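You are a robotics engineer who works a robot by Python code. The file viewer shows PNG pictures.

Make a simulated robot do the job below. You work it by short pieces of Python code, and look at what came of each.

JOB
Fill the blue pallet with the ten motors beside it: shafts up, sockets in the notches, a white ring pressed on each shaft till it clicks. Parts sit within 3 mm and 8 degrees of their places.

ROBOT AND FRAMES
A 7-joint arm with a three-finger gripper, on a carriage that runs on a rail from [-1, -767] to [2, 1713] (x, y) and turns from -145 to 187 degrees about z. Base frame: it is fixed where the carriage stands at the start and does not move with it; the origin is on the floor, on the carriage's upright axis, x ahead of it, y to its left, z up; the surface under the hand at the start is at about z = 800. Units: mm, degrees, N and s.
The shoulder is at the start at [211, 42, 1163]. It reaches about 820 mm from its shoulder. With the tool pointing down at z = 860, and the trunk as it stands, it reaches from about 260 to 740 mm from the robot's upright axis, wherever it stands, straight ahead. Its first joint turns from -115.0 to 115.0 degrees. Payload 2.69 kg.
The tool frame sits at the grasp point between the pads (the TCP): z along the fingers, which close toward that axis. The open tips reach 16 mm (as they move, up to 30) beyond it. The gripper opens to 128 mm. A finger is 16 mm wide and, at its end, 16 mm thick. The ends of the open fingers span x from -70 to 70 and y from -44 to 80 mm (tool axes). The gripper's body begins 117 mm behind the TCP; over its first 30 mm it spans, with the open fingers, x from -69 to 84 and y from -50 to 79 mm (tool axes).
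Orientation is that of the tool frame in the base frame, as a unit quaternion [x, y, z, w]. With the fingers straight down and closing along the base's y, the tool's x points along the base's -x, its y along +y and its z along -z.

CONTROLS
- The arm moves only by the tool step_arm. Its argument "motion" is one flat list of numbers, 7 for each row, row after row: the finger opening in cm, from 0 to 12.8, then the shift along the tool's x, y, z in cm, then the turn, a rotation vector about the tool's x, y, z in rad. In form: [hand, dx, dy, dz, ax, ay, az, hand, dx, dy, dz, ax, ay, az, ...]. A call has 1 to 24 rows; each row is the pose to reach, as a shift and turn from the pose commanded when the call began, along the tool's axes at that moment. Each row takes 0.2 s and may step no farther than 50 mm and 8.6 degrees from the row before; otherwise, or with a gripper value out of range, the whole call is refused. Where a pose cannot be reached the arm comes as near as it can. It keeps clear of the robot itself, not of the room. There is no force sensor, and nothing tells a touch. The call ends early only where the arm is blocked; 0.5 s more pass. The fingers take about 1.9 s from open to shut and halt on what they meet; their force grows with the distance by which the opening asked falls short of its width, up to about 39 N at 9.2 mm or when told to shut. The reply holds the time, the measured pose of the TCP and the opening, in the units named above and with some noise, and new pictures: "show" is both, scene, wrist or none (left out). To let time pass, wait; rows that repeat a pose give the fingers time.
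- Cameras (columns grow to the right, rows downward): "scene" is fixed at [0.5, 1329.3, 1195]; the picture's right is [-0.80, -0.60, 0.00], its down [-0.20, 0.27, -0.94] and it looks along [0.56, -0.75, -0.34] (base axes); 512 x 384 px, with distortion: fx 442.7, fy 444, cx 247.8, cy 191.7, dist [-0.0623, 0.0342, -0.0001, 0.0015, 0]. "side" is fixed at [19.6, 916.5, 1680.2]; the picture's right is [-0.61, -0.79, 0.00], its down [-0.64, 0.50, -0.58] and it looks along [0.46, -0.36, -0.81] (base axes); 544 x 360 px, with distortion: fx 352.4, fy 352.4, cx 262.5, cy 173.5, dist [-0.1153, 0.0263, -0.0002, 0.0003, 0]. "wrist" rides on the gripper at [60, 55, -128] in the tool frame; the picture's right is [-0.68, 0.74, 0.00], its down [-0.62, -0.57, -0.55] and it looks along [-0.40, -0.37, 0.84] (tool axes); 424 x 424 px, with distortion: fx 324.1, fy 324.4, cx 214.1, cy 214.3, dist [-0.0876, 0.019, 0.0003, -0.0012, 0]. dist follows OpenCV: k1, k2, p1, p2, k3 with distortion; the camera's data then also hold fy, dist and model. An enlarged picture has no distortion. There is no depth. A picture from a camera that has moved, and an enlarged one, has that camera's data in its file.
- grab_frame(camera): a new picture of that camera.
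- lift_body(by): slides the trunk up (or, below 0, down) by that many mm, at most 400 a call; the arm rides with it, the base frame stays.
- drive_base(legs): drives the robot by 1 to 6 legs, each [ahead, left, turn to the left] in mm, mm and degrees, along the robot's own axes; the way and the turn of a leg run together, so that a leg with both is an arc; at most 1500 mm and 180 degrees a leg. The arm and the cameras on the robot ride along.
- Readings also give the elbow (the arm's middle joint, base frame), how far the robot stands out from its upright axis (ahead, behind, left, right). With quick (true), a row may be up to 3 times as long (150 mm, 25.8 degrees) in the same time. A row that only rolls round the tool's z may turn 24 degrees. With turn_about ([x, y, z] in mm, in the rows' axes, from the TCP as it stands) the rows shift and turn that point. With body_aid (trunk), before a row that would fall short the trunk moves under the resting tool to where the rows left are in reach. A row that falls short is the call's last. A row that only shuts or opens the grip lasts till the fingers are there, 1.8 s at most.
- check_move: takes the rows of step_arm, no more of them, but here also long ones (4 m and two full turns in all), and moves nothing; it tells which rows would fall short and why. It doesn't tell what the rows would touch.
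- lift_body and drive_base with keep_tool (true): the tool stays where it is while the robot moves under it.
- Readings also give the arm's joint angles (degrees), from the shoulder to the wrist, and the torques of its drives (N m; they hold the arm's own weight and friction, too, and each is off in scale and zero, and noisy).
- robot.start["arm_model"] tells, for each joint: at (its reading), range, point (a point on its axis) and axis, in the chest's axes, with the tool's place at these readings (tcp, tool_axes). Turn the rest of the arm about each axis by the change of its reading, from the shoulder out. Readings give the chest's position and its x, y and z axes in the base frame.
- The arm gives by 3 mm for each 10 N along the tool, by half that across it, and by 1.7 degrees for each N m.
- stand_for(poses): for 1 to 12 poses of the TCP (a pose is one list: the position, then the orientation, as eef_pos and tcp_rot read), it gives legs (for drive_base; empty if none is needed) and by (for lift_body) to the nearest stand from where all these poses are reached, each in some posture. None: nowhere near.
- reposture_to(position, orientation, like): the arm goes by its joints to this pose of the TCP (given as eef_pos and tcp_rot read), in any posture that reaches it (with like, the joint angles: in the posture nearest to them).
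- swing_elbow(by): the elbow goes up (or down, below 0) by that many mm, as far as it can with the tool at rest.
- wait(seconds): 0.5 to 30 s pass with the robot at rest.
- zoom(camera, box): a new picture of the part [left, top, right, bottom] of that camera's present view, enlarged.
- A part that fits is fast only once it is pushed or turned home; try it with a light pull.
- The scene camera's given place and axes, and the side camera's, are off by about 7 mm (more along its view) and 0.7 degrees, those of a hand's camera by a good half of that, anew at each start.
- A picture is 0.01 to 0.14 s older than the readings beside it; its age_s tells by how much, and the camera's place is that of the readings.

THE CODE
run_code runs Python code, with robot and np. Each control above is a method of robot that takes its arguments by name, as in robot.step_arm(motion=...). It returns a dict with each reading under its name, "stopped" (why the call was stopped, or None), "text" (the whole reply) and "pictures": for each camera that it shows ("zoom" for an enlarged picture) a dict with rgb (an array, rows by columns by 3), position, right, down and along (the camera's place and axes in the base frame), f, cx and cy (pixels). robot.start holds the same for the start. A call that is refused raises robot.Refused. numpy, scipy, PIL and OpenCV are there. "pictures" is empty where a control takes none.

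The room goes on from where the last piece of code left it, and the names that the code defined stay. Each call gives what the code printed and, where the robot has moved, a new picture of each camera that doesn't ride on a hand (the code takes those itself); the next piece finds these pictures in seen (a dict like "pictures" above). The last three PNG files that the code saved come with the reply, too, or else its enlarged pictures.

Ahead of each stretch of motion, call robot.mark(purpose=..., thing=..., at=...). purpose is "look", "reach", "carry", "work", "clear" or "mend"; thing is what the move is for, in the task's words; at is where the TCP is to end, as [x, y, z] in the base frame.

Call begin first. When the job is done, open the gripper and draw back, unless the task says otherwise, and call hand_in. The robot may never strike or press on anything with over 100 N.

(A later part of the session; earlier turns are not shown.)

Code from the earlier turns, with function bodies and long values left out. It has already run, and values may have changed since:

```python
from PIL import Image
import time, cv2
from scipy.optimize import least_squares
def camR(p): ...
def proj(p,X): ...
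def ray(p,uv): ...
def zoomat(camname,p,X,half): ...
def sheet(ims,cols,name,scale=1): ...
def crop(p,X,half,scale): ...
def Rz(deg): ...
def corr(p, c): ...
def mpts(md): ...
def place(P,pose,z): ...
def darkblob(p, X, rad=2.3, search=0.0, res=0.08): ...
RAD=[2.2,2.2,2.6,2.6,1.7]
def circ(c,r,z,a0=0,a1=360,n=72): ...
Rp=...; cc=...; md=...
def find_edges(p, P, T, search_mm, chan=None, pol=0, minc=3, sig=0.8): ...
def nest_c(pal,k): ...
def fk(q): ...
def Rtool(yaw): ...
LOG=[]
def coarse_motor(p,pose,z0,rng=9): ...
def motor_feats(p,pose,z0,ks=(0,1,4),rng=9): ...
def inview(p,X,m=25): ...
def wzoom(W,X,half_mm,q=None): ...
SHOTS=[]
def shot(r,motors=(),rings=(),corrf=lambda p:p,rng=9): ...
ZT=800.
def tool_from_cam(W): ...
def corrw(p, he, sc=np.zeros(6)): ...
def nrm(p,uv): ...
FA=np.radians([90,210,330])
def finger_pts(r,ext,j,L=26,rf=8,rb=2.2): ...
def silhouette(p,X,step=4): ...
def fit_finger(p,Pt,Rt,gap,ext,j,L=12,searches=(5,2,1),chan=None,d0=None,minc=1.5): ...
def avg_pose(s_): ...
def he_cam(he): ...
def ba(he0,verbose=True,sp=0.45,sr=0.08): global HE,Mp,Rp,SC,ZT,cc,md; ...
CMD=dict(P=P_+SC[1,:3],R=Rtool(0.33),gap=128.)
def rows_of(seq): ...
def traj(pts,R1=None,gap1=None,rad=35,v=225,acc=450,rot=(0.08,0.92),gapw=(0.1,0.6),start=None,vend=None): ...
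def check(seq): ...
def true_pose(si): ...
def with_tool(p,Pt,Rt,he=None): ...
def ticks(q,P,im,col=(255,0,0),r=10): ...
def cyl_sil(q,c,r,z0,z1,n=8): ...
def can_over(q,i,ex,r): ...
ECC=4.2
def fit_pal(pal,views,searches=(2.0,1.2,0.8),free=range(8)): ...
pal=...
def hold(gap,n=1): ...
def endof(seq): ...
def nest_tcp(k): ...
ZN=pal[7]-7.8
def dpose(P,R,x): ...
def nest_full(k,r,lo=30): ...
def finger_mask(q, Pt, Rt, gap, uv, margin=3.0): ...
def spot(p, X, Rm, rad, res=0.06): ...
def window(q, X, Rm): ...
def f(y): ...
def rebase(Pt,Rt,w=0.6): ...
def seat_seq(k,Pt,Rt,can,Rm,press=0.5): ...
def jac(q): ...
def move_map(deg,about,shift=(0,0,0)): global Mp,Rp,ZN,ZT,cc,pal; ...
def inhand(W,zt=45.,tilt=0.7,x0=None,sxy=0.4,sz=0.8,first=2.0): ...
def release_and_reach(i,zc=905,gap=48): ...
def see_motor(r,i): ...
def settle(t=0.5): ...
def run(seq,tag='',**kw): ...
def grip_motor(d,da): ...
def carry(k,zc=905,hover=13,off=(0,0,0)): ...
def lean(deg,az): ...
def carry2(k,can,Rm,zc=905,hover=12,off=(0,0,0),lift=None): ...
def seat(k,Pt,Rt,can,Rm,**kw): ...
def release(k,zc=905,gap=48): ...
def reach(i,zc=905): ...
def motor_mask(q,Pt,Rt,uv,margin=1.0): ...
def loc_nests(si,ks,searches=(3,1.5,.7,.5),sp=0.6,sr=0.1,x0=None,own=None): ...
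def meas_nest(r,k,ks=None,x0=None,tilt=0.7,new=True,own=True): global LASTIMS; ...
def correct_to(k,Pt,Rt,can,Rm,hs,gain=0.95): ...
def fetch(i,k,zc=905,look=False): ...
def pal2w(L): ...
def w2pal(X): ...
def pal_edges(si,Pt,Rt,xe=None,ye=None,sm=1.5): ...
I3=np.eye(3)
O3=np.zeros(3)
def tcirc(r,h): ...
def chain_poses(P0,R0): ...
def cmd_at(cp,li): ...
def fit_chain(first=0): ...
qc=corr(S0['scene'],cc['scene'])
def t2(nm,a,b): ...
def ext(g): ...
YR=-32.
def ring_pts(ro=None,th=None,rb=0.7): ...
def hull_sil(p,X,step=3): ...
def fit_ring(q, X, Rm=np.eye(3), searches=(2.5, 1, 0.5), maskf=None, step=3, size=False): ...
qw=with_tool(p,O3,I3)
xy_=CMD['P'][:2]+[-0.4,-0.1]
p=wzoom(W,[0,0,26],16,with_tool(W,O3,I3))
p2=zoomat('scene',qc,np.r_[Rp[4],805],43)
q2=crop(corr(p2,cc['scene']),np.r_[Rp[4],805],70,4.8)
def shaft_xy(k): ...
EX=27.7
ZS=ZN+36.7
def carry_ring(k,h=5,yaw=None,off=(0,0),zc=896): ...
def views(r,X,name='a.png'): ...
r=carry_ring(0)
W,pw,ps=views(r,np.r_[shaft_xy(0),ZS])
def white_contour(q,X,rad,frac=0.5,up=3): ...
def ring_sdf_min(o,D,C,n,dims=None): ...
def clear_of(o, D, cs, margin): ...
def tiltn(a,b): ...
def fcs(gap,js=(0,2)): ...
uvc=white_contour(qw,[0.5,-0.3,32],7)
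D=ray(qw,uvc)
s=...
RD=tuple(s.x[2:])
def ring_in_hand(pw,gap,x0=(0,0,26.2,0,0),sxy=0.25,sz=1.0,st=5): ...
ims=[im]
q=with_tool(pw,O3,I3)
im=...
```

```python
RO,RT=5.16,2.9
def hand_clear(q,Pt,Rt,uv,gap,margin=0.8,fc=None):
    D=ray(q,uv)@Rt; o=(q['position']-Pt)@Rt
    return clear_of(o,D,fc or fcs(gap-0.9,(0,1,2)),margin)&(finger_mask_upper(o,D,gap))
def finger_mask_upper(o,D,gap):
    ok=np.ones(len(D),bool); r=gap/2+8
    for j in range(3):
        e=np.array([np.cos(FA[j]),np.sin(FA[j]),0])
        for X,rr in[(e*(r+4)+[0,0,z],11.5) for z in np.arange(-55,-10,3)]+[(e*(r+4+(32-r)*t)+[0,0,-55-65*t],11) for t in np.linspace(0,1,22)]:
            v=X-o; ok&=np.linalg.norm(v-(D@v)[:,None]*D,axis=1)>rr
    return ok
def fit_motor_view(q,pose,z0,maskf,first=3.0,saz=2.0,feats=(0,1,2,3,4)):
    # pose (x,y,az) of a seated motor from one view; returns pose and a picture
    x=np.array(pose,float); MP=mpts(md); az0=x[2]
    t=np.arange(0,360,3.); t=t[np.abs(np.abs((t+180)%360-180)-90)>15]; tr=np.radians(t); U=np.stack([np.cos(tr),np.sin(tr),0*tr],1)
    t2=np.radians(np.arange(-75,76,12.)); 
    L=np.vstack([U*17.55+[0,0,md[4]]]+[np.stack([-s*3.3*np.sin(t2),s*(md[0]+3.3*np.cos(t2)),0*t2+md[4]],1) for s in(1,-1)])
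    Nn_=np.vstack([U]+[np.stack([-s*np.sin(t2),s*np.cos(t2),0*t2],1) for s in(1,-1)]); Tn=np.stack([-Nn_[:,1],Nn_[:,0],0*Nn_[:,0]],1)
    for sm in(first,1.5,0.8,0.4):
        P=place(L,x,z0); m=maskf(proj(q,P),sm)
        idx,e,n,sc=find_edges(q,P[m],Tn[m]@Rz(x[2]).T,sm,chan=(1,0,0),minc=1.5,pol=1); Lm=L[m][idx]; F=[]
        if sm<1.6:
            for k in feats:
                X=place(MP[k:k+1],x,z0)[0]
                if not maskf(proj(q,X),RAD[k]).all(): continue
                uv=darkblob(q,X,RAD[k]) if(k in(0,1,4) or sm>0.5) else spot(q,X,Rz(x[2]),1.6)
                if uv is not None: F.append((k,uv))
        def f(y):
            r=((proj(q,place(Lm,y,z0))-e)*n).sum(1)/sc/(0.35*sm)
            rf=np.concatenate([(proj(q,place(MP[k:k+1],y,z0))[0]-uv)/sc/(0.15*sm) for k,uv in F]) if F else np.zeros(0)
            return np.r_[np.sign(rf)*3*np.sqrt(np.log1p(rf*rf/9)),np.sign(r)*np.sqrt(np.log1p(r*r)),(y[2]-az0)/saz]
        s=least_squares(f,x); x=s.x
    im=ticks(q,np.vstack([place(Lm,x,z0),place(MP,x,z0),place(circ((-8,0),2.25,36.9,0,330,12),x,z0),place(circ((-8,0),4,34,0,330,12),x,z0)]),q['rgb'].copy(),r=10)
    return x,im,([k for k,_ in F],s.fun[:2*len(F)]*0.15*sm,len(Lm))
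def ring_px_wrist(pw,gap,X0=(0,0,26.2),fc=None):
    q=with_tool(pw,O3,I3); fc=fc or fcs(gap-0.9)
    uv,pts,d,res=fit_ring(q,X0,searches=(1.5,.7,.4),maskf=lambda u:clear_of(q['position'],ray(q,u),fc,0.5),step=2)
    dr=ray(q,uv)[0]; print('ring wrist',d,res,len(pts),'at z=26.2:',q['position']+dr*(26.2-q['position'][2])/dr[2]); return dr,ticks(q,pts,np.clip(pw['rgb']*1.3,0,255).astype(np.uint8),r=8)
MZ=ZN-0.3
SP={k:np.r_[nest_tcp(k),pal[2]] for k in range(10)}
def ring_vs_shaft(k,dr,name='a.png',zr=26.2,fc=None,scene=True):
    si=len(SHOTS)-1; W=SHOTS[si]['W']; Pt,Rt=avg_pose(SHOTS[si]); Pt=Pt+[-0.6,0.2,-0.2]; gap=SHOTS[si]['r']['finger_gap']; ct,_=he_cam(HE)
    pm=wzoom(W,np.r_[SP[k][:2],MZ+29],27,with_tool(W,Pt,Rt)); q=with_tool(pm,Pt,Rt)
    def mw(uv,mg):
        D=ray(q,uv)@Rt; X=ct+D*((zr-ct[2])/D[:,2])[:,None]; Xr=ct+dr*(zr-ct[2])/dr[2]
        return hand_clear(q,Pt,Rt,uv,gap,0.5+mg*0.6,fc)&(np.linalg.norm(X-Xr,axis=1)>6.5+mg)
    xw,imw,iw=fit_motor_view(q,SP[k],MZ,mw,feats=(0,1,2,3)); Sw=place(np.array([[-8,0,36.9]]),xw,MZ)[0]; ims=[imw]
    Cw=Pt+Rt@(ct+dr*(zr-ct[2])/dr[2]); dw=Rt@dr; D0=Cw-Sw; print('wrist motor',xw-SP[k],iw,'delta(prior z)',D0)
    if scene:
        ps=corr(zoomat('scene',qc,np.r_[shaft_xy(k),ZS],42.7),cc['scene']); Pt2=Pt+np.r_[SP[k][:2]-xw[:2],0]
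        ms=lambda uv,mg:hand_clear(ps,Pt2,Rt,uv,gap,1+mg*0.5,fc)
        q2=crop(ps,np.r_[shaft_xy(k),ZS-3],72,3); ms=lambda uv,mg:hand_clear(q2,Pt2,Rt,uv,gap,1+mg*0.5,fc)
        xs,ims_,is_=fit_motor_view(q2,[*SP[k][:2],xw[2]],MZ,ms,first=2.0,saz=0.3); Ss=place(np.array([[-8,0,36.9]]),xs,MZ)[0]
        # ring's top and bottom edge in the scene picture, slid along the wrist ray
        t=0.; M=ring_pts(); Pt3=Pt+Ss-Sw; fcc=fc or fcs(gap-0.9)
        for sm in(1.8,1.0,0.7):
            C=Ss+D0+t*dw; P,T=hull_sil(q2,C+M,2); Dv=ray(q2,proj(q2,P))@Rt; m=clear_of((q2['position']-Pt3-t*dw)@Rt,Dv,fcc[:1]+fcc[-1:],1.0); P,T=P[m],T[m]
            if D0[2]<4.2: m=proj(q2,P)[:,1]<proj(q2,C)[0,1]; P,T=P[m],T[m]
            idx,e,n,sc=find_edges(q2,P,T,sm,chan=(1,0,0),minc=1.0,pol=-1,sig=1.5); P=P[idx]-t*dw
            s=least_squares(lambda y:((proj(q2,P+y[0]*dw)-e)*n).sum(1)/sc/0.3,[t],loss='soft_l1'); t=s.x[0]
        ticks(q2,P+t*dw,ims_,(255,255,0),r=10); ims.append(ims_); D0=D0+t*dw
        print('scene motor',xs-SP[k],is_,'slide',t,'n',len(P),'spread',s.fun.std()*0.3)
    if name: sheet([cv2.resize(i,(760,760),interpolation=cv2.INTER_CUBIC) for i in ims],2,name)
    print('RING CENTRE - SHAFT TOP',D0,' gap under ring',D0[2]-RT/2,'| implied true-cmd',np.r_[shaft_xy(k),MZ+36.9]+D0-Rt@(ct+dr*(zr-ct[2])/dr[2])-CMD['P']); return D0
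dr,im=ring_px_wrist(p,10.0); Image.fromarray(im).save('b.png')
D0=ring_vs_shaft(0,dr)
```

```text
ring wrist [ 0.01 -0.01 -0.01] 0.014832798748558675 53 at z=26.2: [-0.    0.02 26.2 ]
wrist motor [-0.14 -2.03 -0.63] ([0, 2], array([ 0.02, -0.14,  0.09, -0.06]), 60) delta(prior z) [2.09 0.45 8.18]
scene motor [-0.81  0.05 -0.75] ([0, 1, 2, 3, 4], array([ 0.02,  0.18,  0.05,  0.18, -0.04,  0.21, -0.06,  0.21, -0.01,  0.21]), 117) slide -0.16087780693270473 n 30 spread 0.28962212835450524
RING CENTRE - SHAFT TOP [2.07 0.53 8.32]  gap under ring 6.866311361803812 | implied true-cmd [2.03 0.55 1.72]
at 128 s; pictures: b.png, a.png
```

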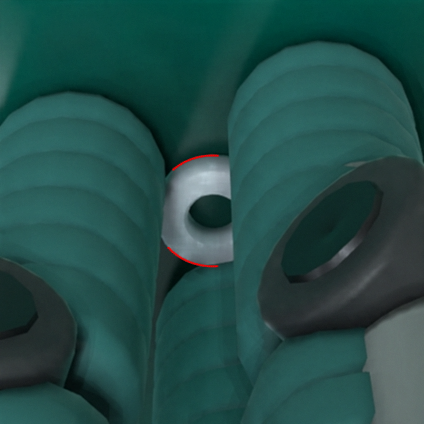

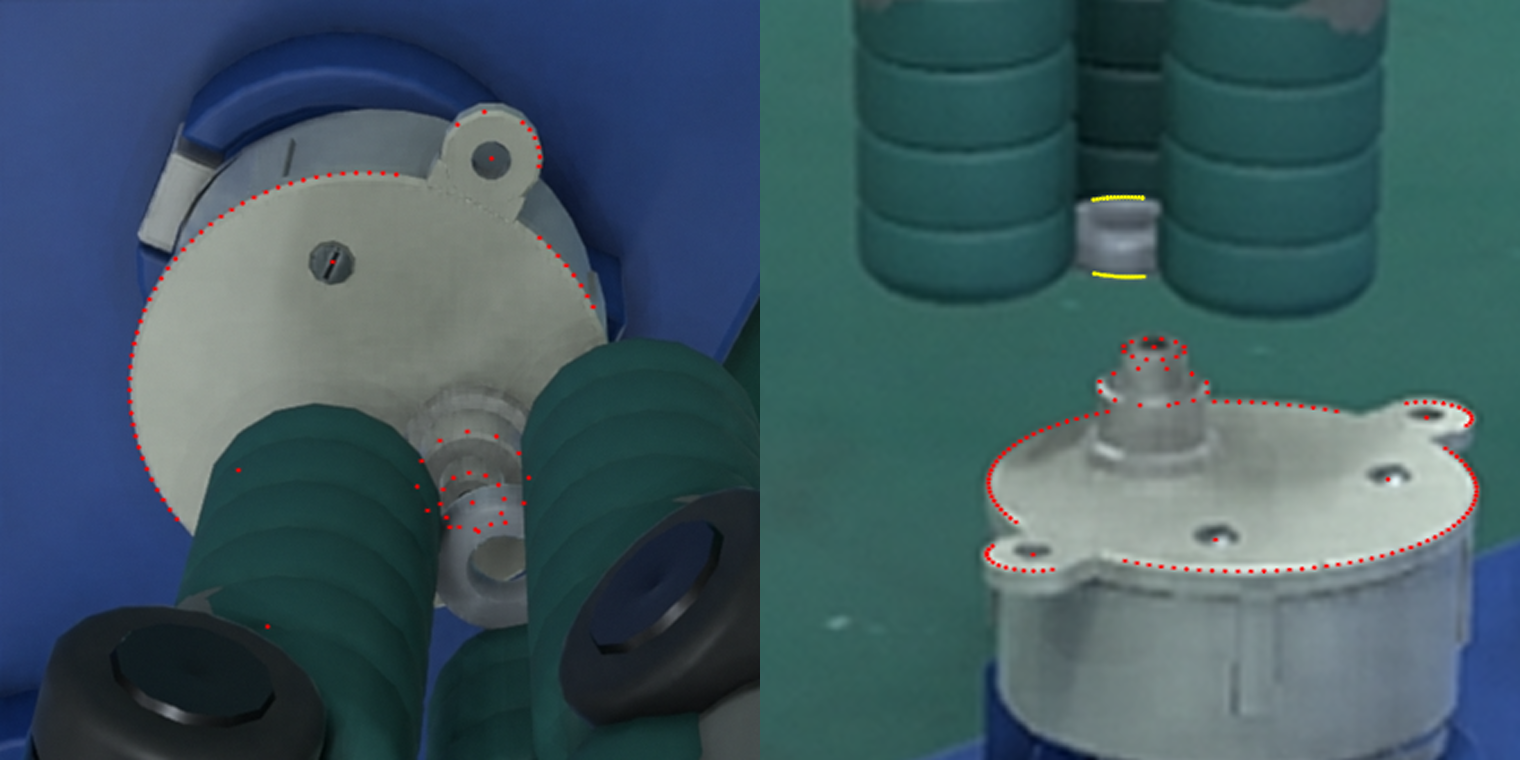

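```python
def fit_motor_view(q,pose,z0,maskf,first=3.0,saz=2.0,feats=(0,1,2,3,4),faronly=False):
    x=np.array(pose,float); MP=mpts(md); az0=x[2]
    t=np.arange(0,360,3.); t=t[np.abs(np.abs((t+180)%360-180)-90)>15]; tr=np.radians(t); U=np.stack([np.cos(tr),np.sin(tr),0*tr],1)
    t2=np.radians(np.arange(-75,76,12.)); 
    L=np.vstack([U*17.55+[0,0,md[4]]]+[np.stack([-s*3.3*np.sin(t2),s*(md[0]+3.3*np.cos(t2)),0*t2+md[4]],1) for s in(1,-1)])
    Nn_=np.vstack([U]+[np.stack([-s*np.sin(t2),s*np.cos(t2),0*t2],1) for s in(1,-1)])
    if faronly:
        v=q['position'][:2]-x[:2]; m=(Nn_@Rz(x[2]).T)[:,:2]@v/np.linalg.norm(v)<0.15; L,Nn_=L[m],Nn_[m]
    Tn=np.stack([-Nn_[:,1],Nn_[:,0],0*Nn_[:,0]],1)
    for sm in(first,1.5,0.8,0.4):
        P=place(L,x,z0); m=maskf(proj(q,P),sm)
        idx,e,n,sc=find_edges(q,P[m],Tn[m]@Rz(x[2]).T,sm,chan=(1,0,0),minc=1.5,pol=1); Lm=L[m][idx]; F=[]
        if sm<1.6:
            for k in feats:
                X=place(MP[k:k+1],x,z0)[0]
                if not maskf(proj(q,X),RAD[k]).all(): continue
                uv=darkblob(q,X,RAD[k]) if(k in(0,1,4) or sm>0.5) else spot(q,X,Rz(x[2]),1.6)
                if uv is not None: F.append((k,uv))
        def f(y):
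            r=((proj(q,place(Lm,y,z0))-e)*n).sum(1)/sc/(0.35*sm)*(0.5 if faronly else 1)
            rf=np.concatenate([(proj(q,place(MP[k:k+1],y,z0))[0]-uv)/sc/(0.15*sm) for k,uv in F]) if F else np.zeros(0)
            return np.r_[np.sign(rf)*3*np.sqrt(np.log1p(rf*rf/9)),np.sign(r)*np.sqrt(np.log1p(r*r)),(y[2]-az0)/saz]
        s=least_squares(f,x); x=s.x
    im=ticks(q,np.vstack([place(Lm,x,z0),place(MP,x,z0),place(circ((-8,0),2.25,36.9,0,330,12),x,z0),place(circ((-8,0),4,34,0,330,12),x,z0)]),q['rgb'].copy(),r=8)
    return x,im,([k for k,_ in F],s.fun[:2*len(F)]*0.15*sm,len(Lm))
def ring_vs_shaft(k,dr,name='a.png',zr=26.2,fc=None,scene=True,toponly=None,t0=0.):
    global LASTV
    si=len(SHOTS)-1; W=SHOTS[si]['W']; Pt,Rt=avg_pose(SHOTS[si]); Pt=Pt+[-0.6,0.2,-0.2]; gap=SHOTS[si]['r']['finger_gap']; ct,_=he_cam(HE)
    pm=wzoom(W,np.r_[SP[k][:2],MZ+29],27,with_tool(W,Pt,Rt)); q=with_tool(pm,Pt,Rt); Xr=ct+dr*(zr-ct[2])/dr[2]
    def mw(uv,mg):
        D=ray(q,uv)@Rt; X=ct+D*((zr-ct[2])/D[:,2])[:,None]
        return hand_clear(q,Pt,Rt,uv,gap,0.5+mg*0.6,fc)&(np.linalg.norm(X-Xr,axis=1)>6.5+mg)
    xw,imw,iw=fit_motor_view(q,SP[k],MZ,mw,feats=(0,1,2,3)); Sw=place(np.array([[-8,0,36.9]]),xw,MZ)[0]; ims=[imw]
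    Cw=Pt+Rt@Xr; dw=Rt@dr; D0=Cw-Sw; print('wrist motor',xw-SP[k],iw,'delta(prior z)',D0)
    if scene:
        ps=corr(zoomat('scene',qc,np.r_[shaft_xy(k),ZS],42.7),cc['scene']); Pt2=Pt+np.r_[SP[k][:2]-xw[:2],0]
        q2=crop(ps,np.r_[shaft_xy(k),ZS-3],72,3); ms=lambda uv,mg:hand_clear(q2,Pt2,Rt,uv,gap,1+mg*0.5,fc)
        xs,ims_,is_=fit_motor_view(q2,[*SP[k][:2],xw[2]],MZ,ms,first=2.0,saz=0.3,faronly=True,feats=(0,1,2,3,4) if D0[2]>5 else(0,1,2,3)); Ss=place(np.array([[-8,0,36.9]]),xs,MZ)[0]
        t=t0; M=ring_pts(); Pt3=Pt+Ss-Sw; fcc=fc or fcs(gap-0.9)
        for sm in(1.8,1.0,0.7):
            C=Ss+D0+t*dw; P,T=hull_sil(q2,C+M,2); Dv=ray(q2,proj(q2,P))@Rt; m=clear_of((q2['position']-Pt3-t*dw)@Rt,Dv,fcc[:1]+fcc[-1:],1.0); P,T=P[m],T[m]
            if (D0[2]<4.6 if toponly is None else toponly): m=proj(q2,P)[:,1]<proj(q2,C)[0,1]; P,T=P[m],T[m]
            idx,e,n,sc=find_edges(q2,P,T,sm,chan=(1,0,0),minc=1.0,pol=-1,sig=1.5); P=P[idx]-t*dw
            s=least_squares(lambda y:((proj(q2,P+y[0]*dw)-e)*n).sum(1)/sc/0.3,[t],loss='soft_l1'); t=s.x[0]
        ticks(q2,P+t*dw,ims_,(255,255,0),r=8); ims.append(ims_); D0=D0+t*dw
        print('scene motor',xs-SP[k],is_,'slide',t,'n',len(P),'spread',s.fun.std()*0.3); LASTV=dict(q2=q2,q=q,xs=xs,xw=xw)
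    if name: sheet([cv2.resize(i,(760,760),interpolation=cv2.INTER_CUBIC) for i in ims],2,name)
    e=np.r_[shaft_xy(k),MZ+36.9]+D0-Rt@Xr-CMD['P']; LOG[-1][1]['ringerr']=e
    print('RING CENTRE - SHAFT TOP',D0,' gap under ring %.2f'%(D0[2]-RT/2),'| implied true-cmd',e); return D0
D0=ring_vs_shaft(0,dr,None)
def nudge(d,steps=(1,),tag='nudge',gap=None): return run([(CMD['P']+np.array(d)*np.array([1,1,s]),CMD['R'],CMD['gap'] if gap is None else gap) for s in steps],tag)
r=nudge([-1.4,-0.35,-4.3],(0.6,1)); r=settle(); W,_=shot(r); D0=ring_vs_shaft(0,dr)
```

```text
wrist motor [-0.14 -2.03 -0.63] ([0, 2], array([ 0.02, -0.14,  0.09, -0.06]), 60) delta(prior z) [2.09 0.45 8.18]
scene motor [-0.44 -0.51 -0.7 ] ([0, 1, 2, 3, 4], array([ 0.05, -0.  ,  0.03,  0.  , -0.02,  0.06, -0.07,  0.05, -0.01,  0.07]), 64) slide 0.20402125354390252 n 30 spread 0.29316415778971694
RING CENTRE - SHAFT TOP [2.12 0.36 8.  ]  gap under ring 6.55 | implied true-cmd [2.08 0.38 1.4 ]
nudge t 129.1 pos [529.9, 535.2, 881.2] q [0.277, 0.961, 0.0, -0.001] gap 10.0 stopped None J [28.4, -1.9, 31.2, 103.4, -14.1, 53.0, -7.9] chest [-0.3, 770.9, 1072.7]
   read-cmd [ 0.59 -1.26  0.25] [ 0.03  0.11 -0.16] tq [1.24, -1.18, -15.2, -2.68, -0.15, 0.02, 0.15]
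wait t 129.6 pos [529.9, 535.3, 881.5] q [0.277, 0.961, 0.0, 0.0] gap 10.0 stopped None J [28.4, -1.9, 31.2, 103.4, -14.1, 53.0, -7.9] chest [-0.4, 770.9, 1072.7]
   read-cmd [ 0.59 -1.16  0.55] [ 0.    0.   -0.16]
wrist motor [-1.26 -0.94 -0.67] ([0, 2], array([ 0.03, -0.13,  0.09, -0.07]), 56) delta(prior z) [-0.11 -0.14  2.56]
scene motor [-0.45 -0.5  -0.75] ([0, 1, 2, 3], array([ 0.04, -0.01,  0.01,  0.01, -0.04,  0.07, -0.07, -0.02]), 56) slide 0.23613813304035922 n 15 spread 0.04629975838288443
RING CENTRE - SHAFT TOP [-0.08 -0.25  2.36]  gap under ring 0.91 | implied true-cmd [1.3  0.08 0.06]
at 130 s; pictures: scene, side, a.png
```

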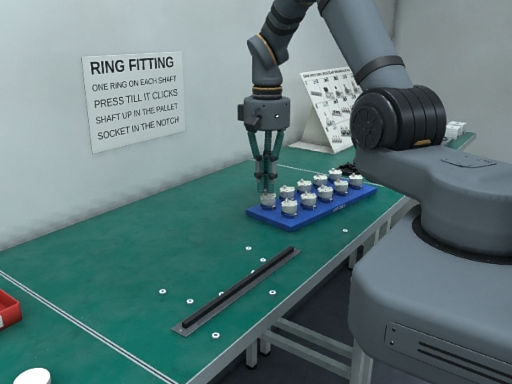

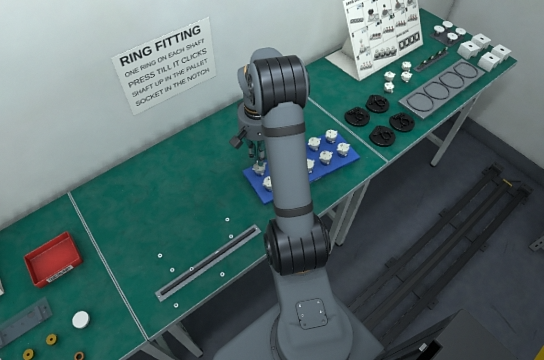

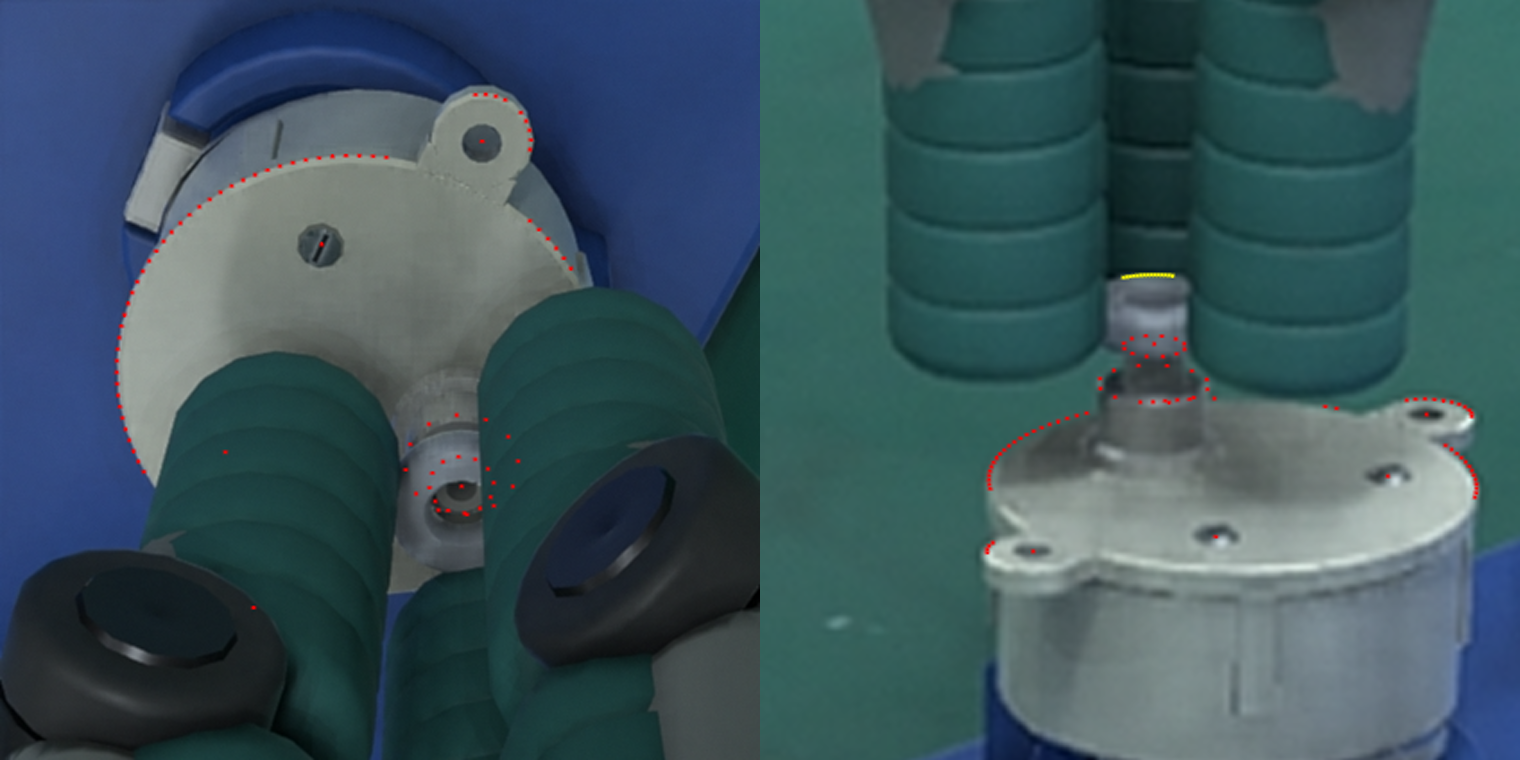

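```python
robot.mark(purpose='work',thing='white ring',at=[*map(float,CMD['P']+[0.4,0,-4])])
r=nudge([0.4,-0.05,-4.5],(0.15,0.45,0.75,1),'press'); r=settle(); print(r['joint torques']); W,_=shot(r); D0=ring_vs_shaft(0,dr)
```

```text
press t 130.6 pos [530.3, 537.2, 878.1] q [0.277, 0.961, 0.0, 0.0] gap 10.0 stopped None J [28.4, -1.9, 31.6, 103.6, -13.8, 52.1, -7.6] chest [-0.7, 771.0, 1072.8]
   read-cmd [0.59 0.79 1.65] [ 0.    0.   -0.16] tq [1.25, -1.26, -13.59, -2.26, -0.11, -0.05, 0.1]
wait t 131.1 pos [530.3, 537.2, 878.1] q [0.277, 0.961, 0.0, 0.0] gap 10.0 stopped None J [28.3, -1.9, 31.6, 103.6, -13.8, 52.2, -7.6] chest [-0.7, 771.1, 1072.7]
   read-cmd [0.59 0.79 1.65] [ 0.    0.   -0.16]
[1.24, -1.29, -13.92, -2.09, -0.09, -0.11, 0.12]
wrist motor [-0.9  -0.07 -0.63] ([0, 2], array([ 0.01, -0.14,  0.08, -0.08]), 55) delta(prior z) [-0.19 -0.08 -0.78]
scene motor [-0.44 -0.4  -0.74] ([0, 2, 3], array([ 0.02,  0.01, -0.06,  0.14, -0.1 , -0.07]), 36) slide 0.6153404340859552 n 15 spread 0.08790711055265137
RING CENTRE - SHAFT TOP [-0.11 -0.37 -1.32]  gap under ring -2.77 | implied true-cmd [0.87 0.04 0.88]
at 131 s; pictures: scene, side, a.png
```

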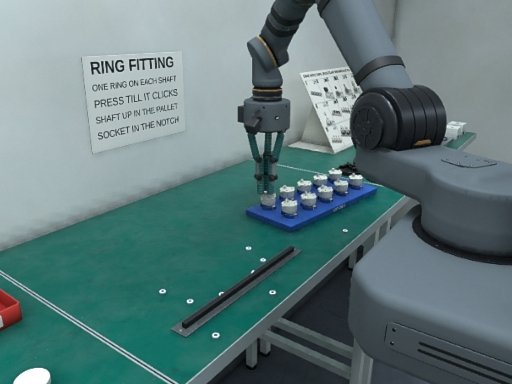

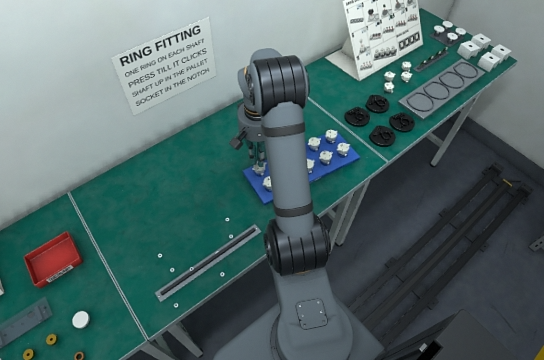

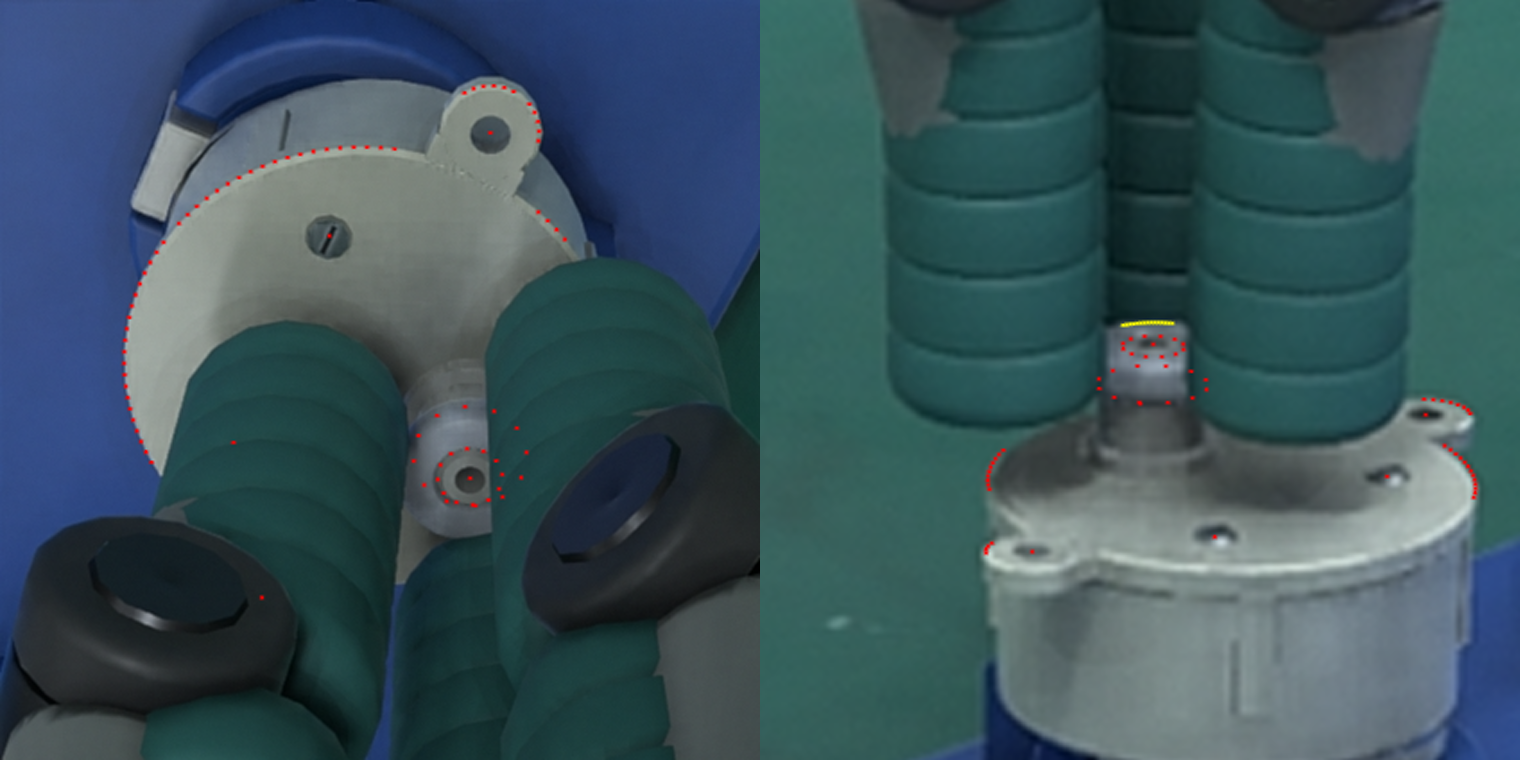

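```python
def closeup(k):
    W=SHOTS[-1]['W']; pw=wzoom(W,[0,0,28],10,with_tool(W,O3,I3)); a=crop(with_tool(pw,O3,I3),[0,0,28],100,3)['rgb']
    X=np.r_[shaft_xy(k),ZS-3]; ims=[crop(corr(zoomat('scene',qc,X,42.7),cc['scene']),X,25,12)['rgb']]
    return [np.clip(a*1.5,0,255).astype(np.uint8),np.clip(ims[0]*1.3,0,255).astype(np.uint8)]
CU=[closeup(0)]
r=nudge([0,0,-4.0],(0.5,1),'press'); r=settle(); print(r['joint torques']); W,_=shot(r); D0=ring_vs_shaft(0,dr,None); CU.append(closeup(0)); sheet(CU[0]+CU[1],2,'a.png')
```

```text
press t 131.6 pos [530.3, 537.1, 877.9] q [0.277, 0.961, 0.0, 0.002] gap 10.0 stopped None J [28.3, -1.9, 31.7, 103.7, -13.7, 51.8, -7.5] chest [-1.7, 772.7, 1073.1]
   read-cmd [0.59 0.69 5.45] [-0.06 -0.22 -0.16] tq [1.15, -1.09, -9.7, -0.93, -0.03, -0.34, 0.18]
wait t 132.1 pos [530.3, 537.1, 877.9] q [0.277, 0.961, 0.0, 0.002] gap 10.0 stopped None J [28.3, -1.9, 31.7, 103.7, -13.7, 51.8, -7.5] chest [-1.7, 772.7, 1073.0]
   read-cmd [0.59 0.69 5.45] [-0.06 -0.22 -0.16]
[1.29, -1.53, -10.41, -0.94, -0.08, -0.13, 0.12]
wrist motor [-0.63 -0.49 -0.55] ([0, 2], array([ 0.02, -0.15,  0.07, -0.08]), 56) delta(prior z) [-0.21 -0.2  -1.19]
scene motor [-0.43 -0.38 -0.71] ([0, 2, 3], array([-0.03,  0.04, -0.  ,  0.15, -0.12, -0.1 ]), 35) slide 0.14326357066948628 n 15 spread 0.06791716371228404
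RING CENTRE - SHAFT TOP [-0.19 -0.27 -1.31]  gap under ring -2.76 | implied true-cmd [0.69 0.15 4.89]
at 132 s; pictures: scene, side, a.png
```

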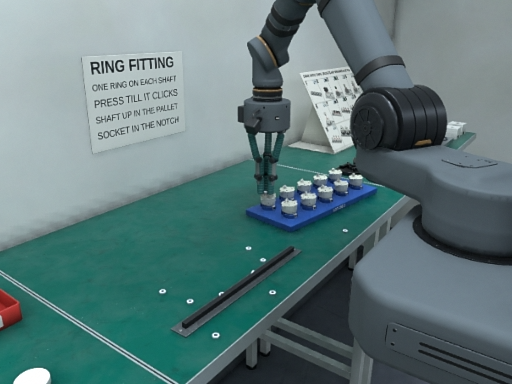

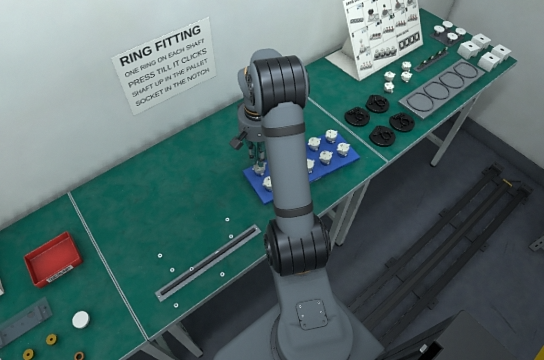

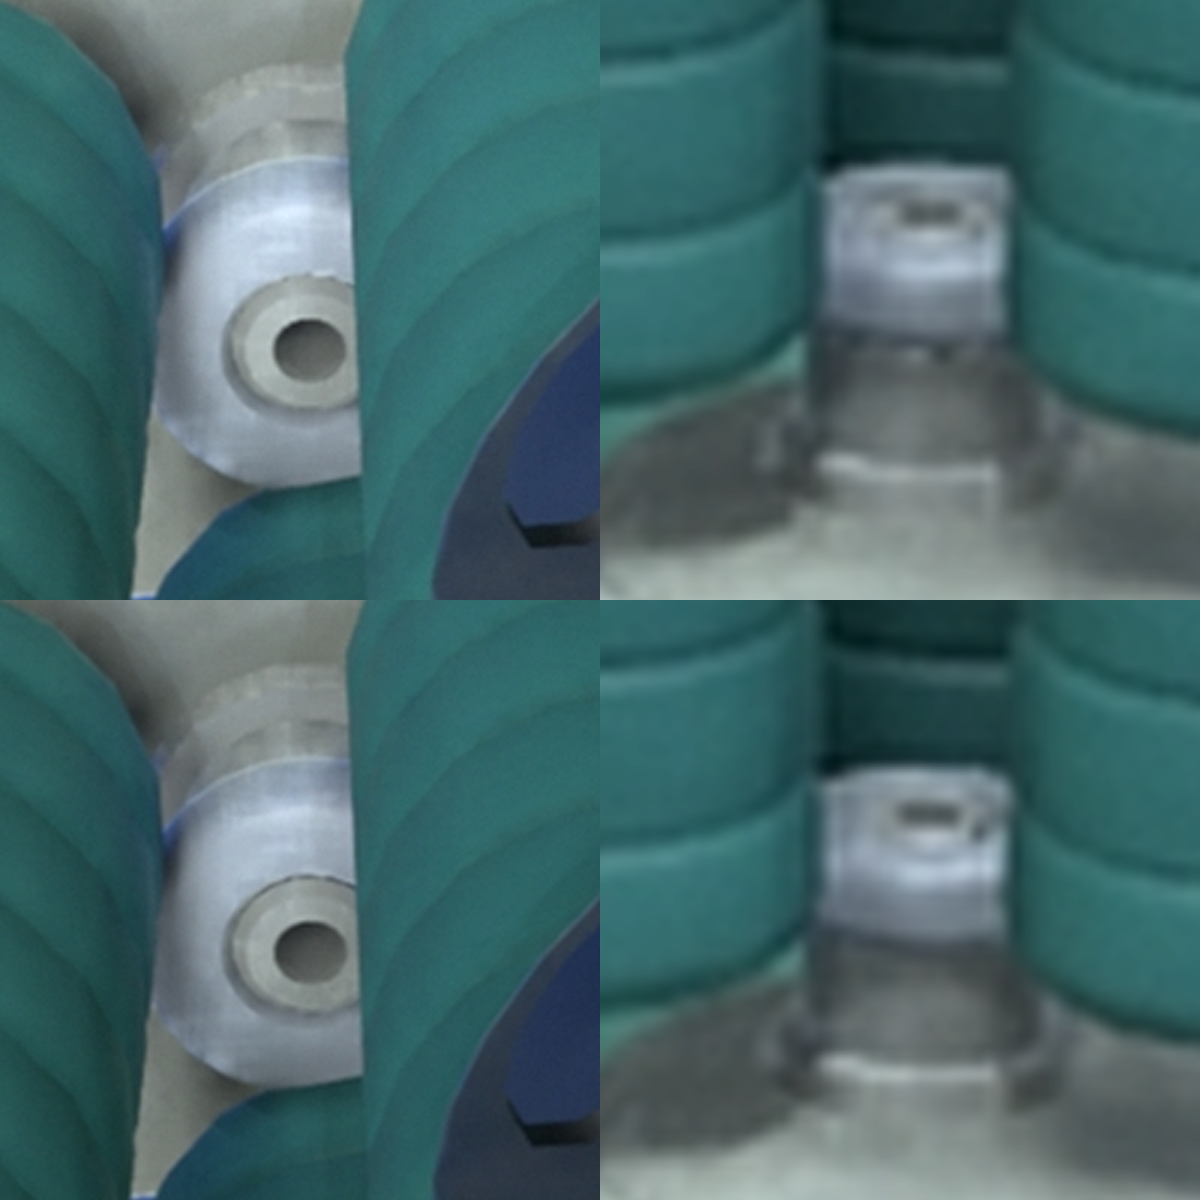

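```python
X=np.r_[shaft_xy(0),ZS-14]
def wide(k):
    X=np.r_[SP[k][:2],ZS-14]; return crop(corr(zoomat('scene',qc,X,42.7),cc['scene']),X,75,4)['rgb']
b0=wide(0)
r=nudge([0,0,7.5],(0.6,1),'pull'); r=settle(); print(r['joint torques']); W,_=shot(r); CU.append(closeup(0)); sheet(CU[-1]+[b0,wide(0)],2,'a.png')
```

```text
pull t 132.9 pos [530.3, 535.6, 881.1] q [0.277, 0.961, 0.001, 0.0] gap 10.0 stopped None J [28.3, -1.9, 31.3, 103.5, -14.0, 52.7, -7.8] chest [-0.0, 772.8, 1071.9]
   read-cmd [ 0.59 -0.81  1.15] [ 0.11 -0.03 -0.16] tq [1.4, -1.36, -15.1, -2.53, -0.12, -0.11, 0.13]
wait t 133.4 pos [530.5, 535.4, 881.0] q [0.277, 0.961, 0.001, 0.0] gap 10.0 stopped None J [28.3, -1.9, 31.4, 103.5, -14.0, 52.7, -7.8] chest [0.1, 772.7, 1072.0]
   read-cmd [ 0.79 -1.01  1.05] [ 0.11 -0.03 -0.16]
[1.28, -1.23, -15.21, -2.31, -0.11, -0.06, 0.13]
at 133 s; pictures: scene, side, a.png
```

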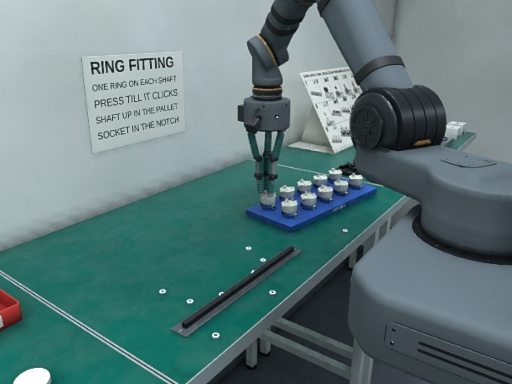

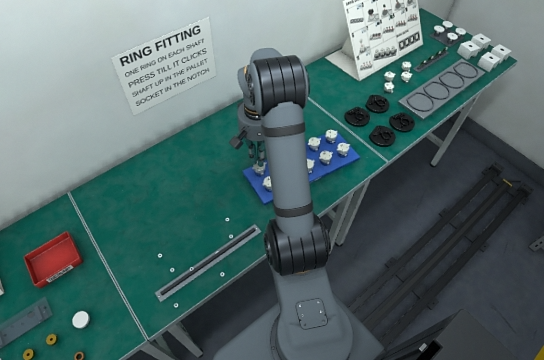

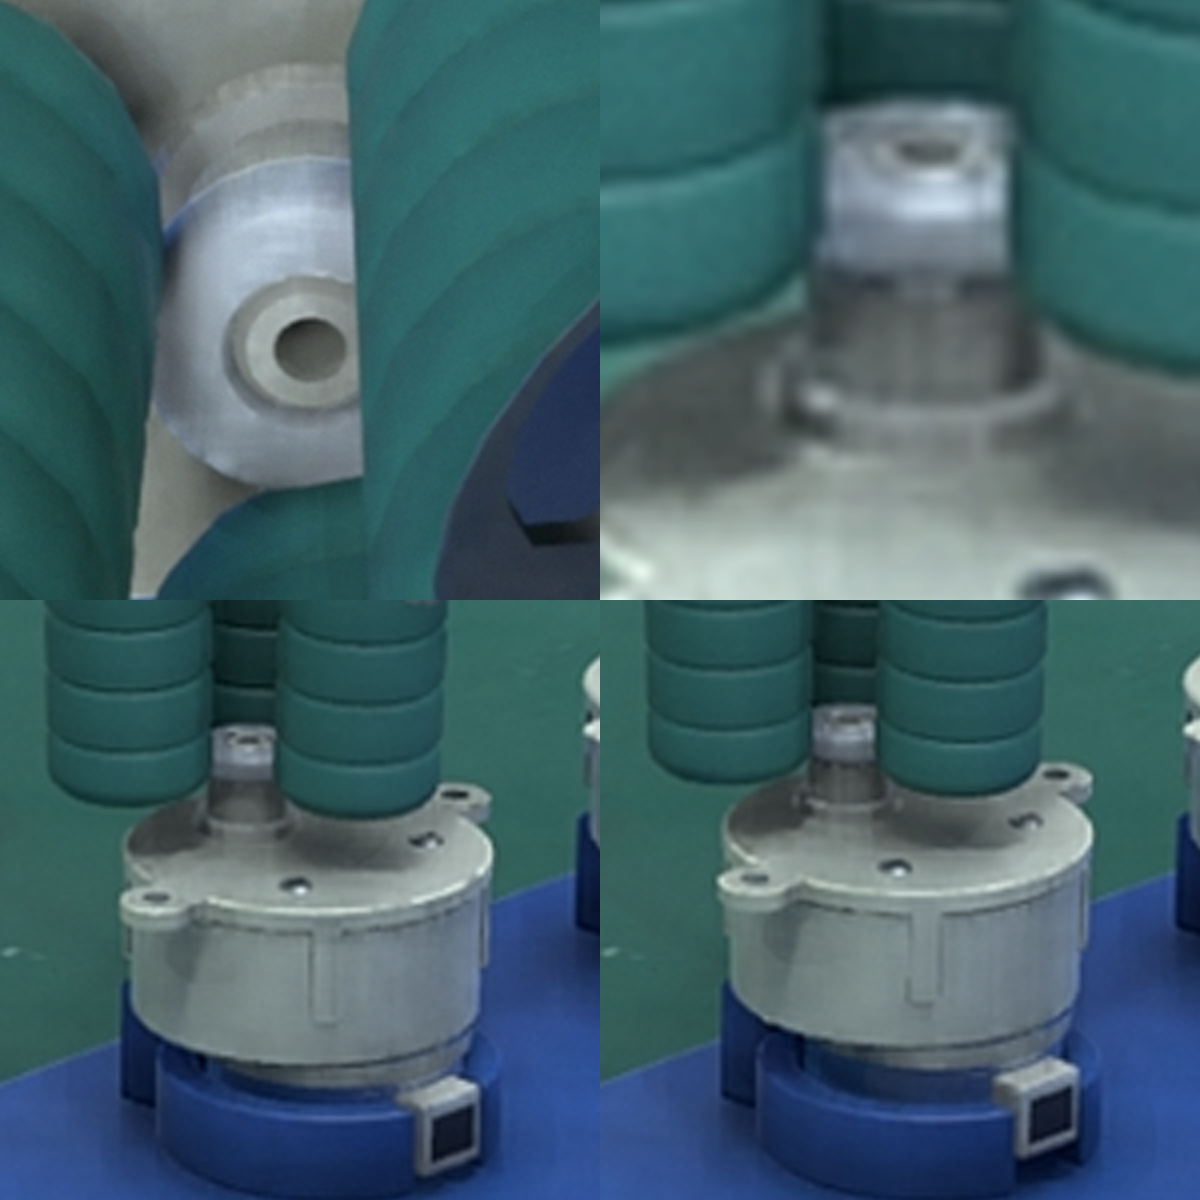

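```python
def tool_view(half=30,z=36):
    W=SHOTS[-1]['W']; return wzoom(W,[3,3,z],half,with_tool(W,O3,I3))
def hand_frame_motor(pm,si,k):
    Pt,Rt=avg_pose(SHOTS[si]); return None
# motor's marks in the hand's own view, pressed (previous shot) against pulled (now)
qprev=LASTV['q']; Xs=place(mpts(md)[[0,2]],LASTV['xw'],MZ); dirs_prev=[ray(qprev,darkblob(qprev,X,rd))[0]@camR(qprev).T for X,rd in zip(Xs,(2.2,2.6))]
pn=tool_view(); qn=dict(pn); qn.update({k:qprev[k] for k in('position','right','down','along')}); dirs_now=[ray(qn,darkblob(qn,X,rd))[0]@camR(qn).T for X,rd in zip(Xs,(2.2,2.6))]
print('shift in hand view (mm):',[(a-b)*178 for a,b in zip(dirs_now,dirs_prev)])
def leave_to_ring(i,xy=None,yaw=None,h=4.5,gap=20,zc=896,ropen=17.):
    robot.mark(purpose='clear',thing='white ring',at=[*map(float,CMD['P'][:2]),float(zc)])
    run([(CMD['P'].copy(),CMD['R'],float(gap))],'open')
    xy=Rp[i] if xy is None else xy; tgt=np.r_[xy,ZT+h+28.7]
    seq=traj([[*CMD['P'][:2],zc],[*tgt[:2],zc-6],tgt],Rtool(YR if yaw is None else yaw),gap,rad=14,rot=(0.22,0.85))
    robot.mark(purpose='reach',thing='white ring',at=[*map(float,tgt-[0,0,h+1])])
    return run(seq,'around r%s'%i)
r=nudge([0,0,-3.6],(1,),'press')
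r=leave_to_ring(3); r=settle(); W,_=shot(r)
p=wzoom(W,[0,0,30],22,with_tool(W,O3,I3)); p2=zoomat('scene',qc,np.r_[Rp[3],810],43)
X=np.r_[SP[0][:2],ZS-10]
sheet([cv2.resize(np.clip(p['rgb']*1.3,0,255).astype(np.uint8),(600,600)),wide(0)],2,'a.png')
```

```text
shift in hand view (mm): [array([ 0.28, -0.05, -0.01]), array([ 0.18, -0.19, -0.02])]
press t 133.7 pos [530.2, 535.9, 878.7] q [0.277, 0.961, 0.001, 0.0] gap 10.0 stopped None J [28.3, -1.9, 31.6, 103.6, -13.8, 52.2, -7.7] chest [-0.1, 772.8, 1072.1]
   read-cmd [ 0.49 -0.51  2.35] [ 0.11 -0.03 -0.16] tq [0.98, -1.1, -13.86, -2.1, -0.08, -0.17, 0.15]
open t 134.5 pos [530.1, 536.9, 877.6] q [0.277, 0.961, 0.001, 0.0] gap 20.0 stopped None J [28.3, -1.8, 31.7, 103.8, -13.7, 51.9, -7.6] chest [0.1, 772.8, 1072.0]
   read-cmd [0.39 0.49 1.25] [ 0.11 -0.03 -0.16] tq [1.41, -1.31, -15.05, -2.45, -0.1, -0.09, 0.14]
around r3 t 136.7 pos [454.6, 704.7, 833.5] q [0.277, 0.961, 0.0, 0.0] gap 20.0 stopped None J [12.2, -3.6, 22.0, 140.7, -5.3, 20.1, 19.1] chest [0.1, 772.8, 1072.0]
   read-cmd [ 0.2  -1.12  0.61] [ 0.    0.   -0.16] tq [1.61, -1.53, -11.22, -0.74, -0.05, -0.15, 0.08]
wait t 137.2 pos [454.5, 704.6, 833.7] q [0.277, 0.961, 0.001, 0.0] gap 20.0 stopped None J [12.3, -3.6, 21.9, 140.7, -5.2, 20.0, 19.0] chest [0.1, 772.7, 1072.0]
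   read-cmd [ 0.1  -1.22  0.81] [ 0.11 -0.03 -0.16]
at 137 s; pictures: scene, side, a.png
```

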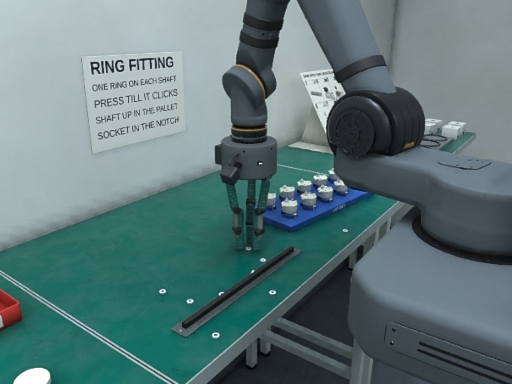

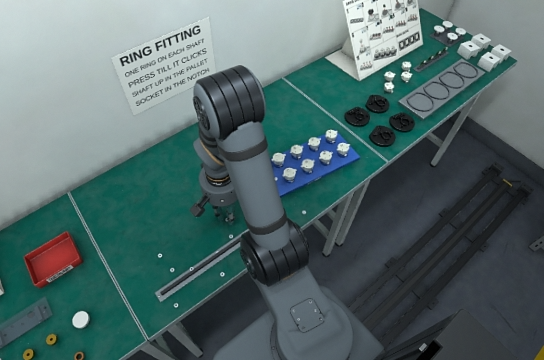

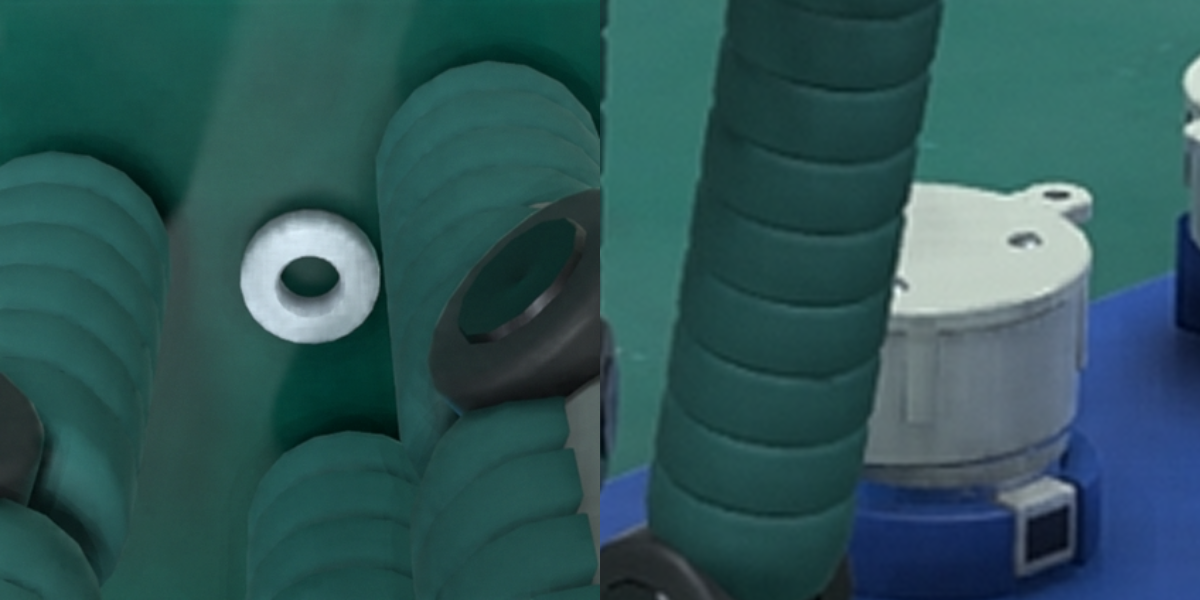

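```python
def see_ring(zsurf=None):
    zsurf=ZT if zsurf is None else zsurf
    W=SHOTS[-1]['W']; Pt,Rt=avg_pose(SHOTS[-1]); p=wzoom(W,[0,0,30],22,with_tool(W,O3,I3)); q=with_tool(p,O3,I3); gap=SHOTS[-1]['r']['finger_gap']
    h=0.5*(Pt[2]-0.2)+0.5*CMD['P'][2]-zsurf-1.45
    uv,pts,d,res=fit_ring(q,[0,0,h],searches=(3.5,1.5,.7,.4),maskf=lambda u:clear_of(q['position'],ray(q,u),fcs(gap),0.5)); dr=ray(q,uv)[0]; X=q['position']+dr*(h-q['position'][2])/dr[2]
    d=(CMD['R']@X)[:2]; print('ring offset',d,'res',res,len(pts)); return d,ticks(q,pts,np.clip(p['rgb']*1.3,0,255).astype(np.uint8),r=8)
def grip_ring(d,gain=0.65,z=826.9):
    xy_=CMD['P'][:2]+gain*d
    r=run([(np.r_[xy_,829.6],CMD['R'],20.),(np.r_[xy_,z],CMD['R'],15.5),(np.r_[xy_,z],CMD['R'],4.)],'grip ring'); W,_=shot(r)
    assert 9<r['finger_gap']<11,'no ring'
    p=wzoom(W,[0,0,26],16,with_tool(W,O3,I3)); return ring_px_wrist(p,r['finger_gap'])
d,im=see_ring(); dr,im2=grip_ring(d); sheet([im,im2],2,'b.png')
r=carry_ring(1,h=3.5,off=(0,0)); W,_=shot(r); D0=ring_vs_shaft(1,dr)
```

```text
ring offset [0.43 1.05] res 0.018979594359150555 85
grip ring t 138.3 pos [454.1, 707.1, 827.8] q [0.277, 0.961, 0.001, 0.0] gap 10.1 stopped None J [12.0, -3.6, 23.3, 141.0, -4.6, 18.1, 19.6] chest [-0.0, 772.8, 1072.0]
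   read-cmd [-0.58  0.59  0.9 ] [ 0.11 -0.03 -0.16] tq [1.12, -1.39, -10.27, -1.02, -0.04, -0.25, 0.07]
ring wrist [-0.14  0.16 -0.01] 0.021232714333721304 54 at z=26.2: [-0.04 -0.22 26.2 ]
over s1 t 140.7 pos [522.2, 469.4, 885.6] q [0.277, 0.961, 0.001, 0.0] gap 9.4 stopped None J [33.4, 0.4, 35.2, 94.7, -15.7, 58.8, -16.9] chest [0.2, 772.8, 1072.0]
   read-cmd [ 1.85 -2.22  1.85] [ 0.11 -0.03 -0.16] tq [0.91, -0.84, -16.37, -2.43, -0.05, -0.09, 0.16]
wait t 141.2 pos [522.3, 469.6, 886.0] q [0.277, 0.961, 0.001, 0.0] gap 9.4 stopped None J [33.3, 0.4, 35.0, 94.9, -15.7, 58.6, -16.8] chest [0.1, 772.7, 1072.0]
   read-cmd [ 1.95 -2.02  2.25] [ 0.11 -0.03 -0.16]
wrist motor [ 0.04 -1.53 -2.15] ([0, 2], array([ 0.01, -0.11,  0.09, -0.1 ]), 62) delta(prior z) [ 1.45 -0.62  6.79]
scene motor [-0.01 -1.06 -1.95] ([0, 1, 2, 3, 4], array([-0.04,  0.02,  0.09, -0.02,  0.3 ,  0.19, -0.04,  0.02, -0.2 ,  0.06]), 57) slide 0.39805828532653875 n 24 spread 0.05480657485566597
RING CENTRE - SHAFT TOP [ 1.5  -0.81  6.44]  gap under ring 4.99 | implied true-cmd [ 1.55 -0.6   1.34]
at 141 s; pictures: scene, side, b.png, a.png
```

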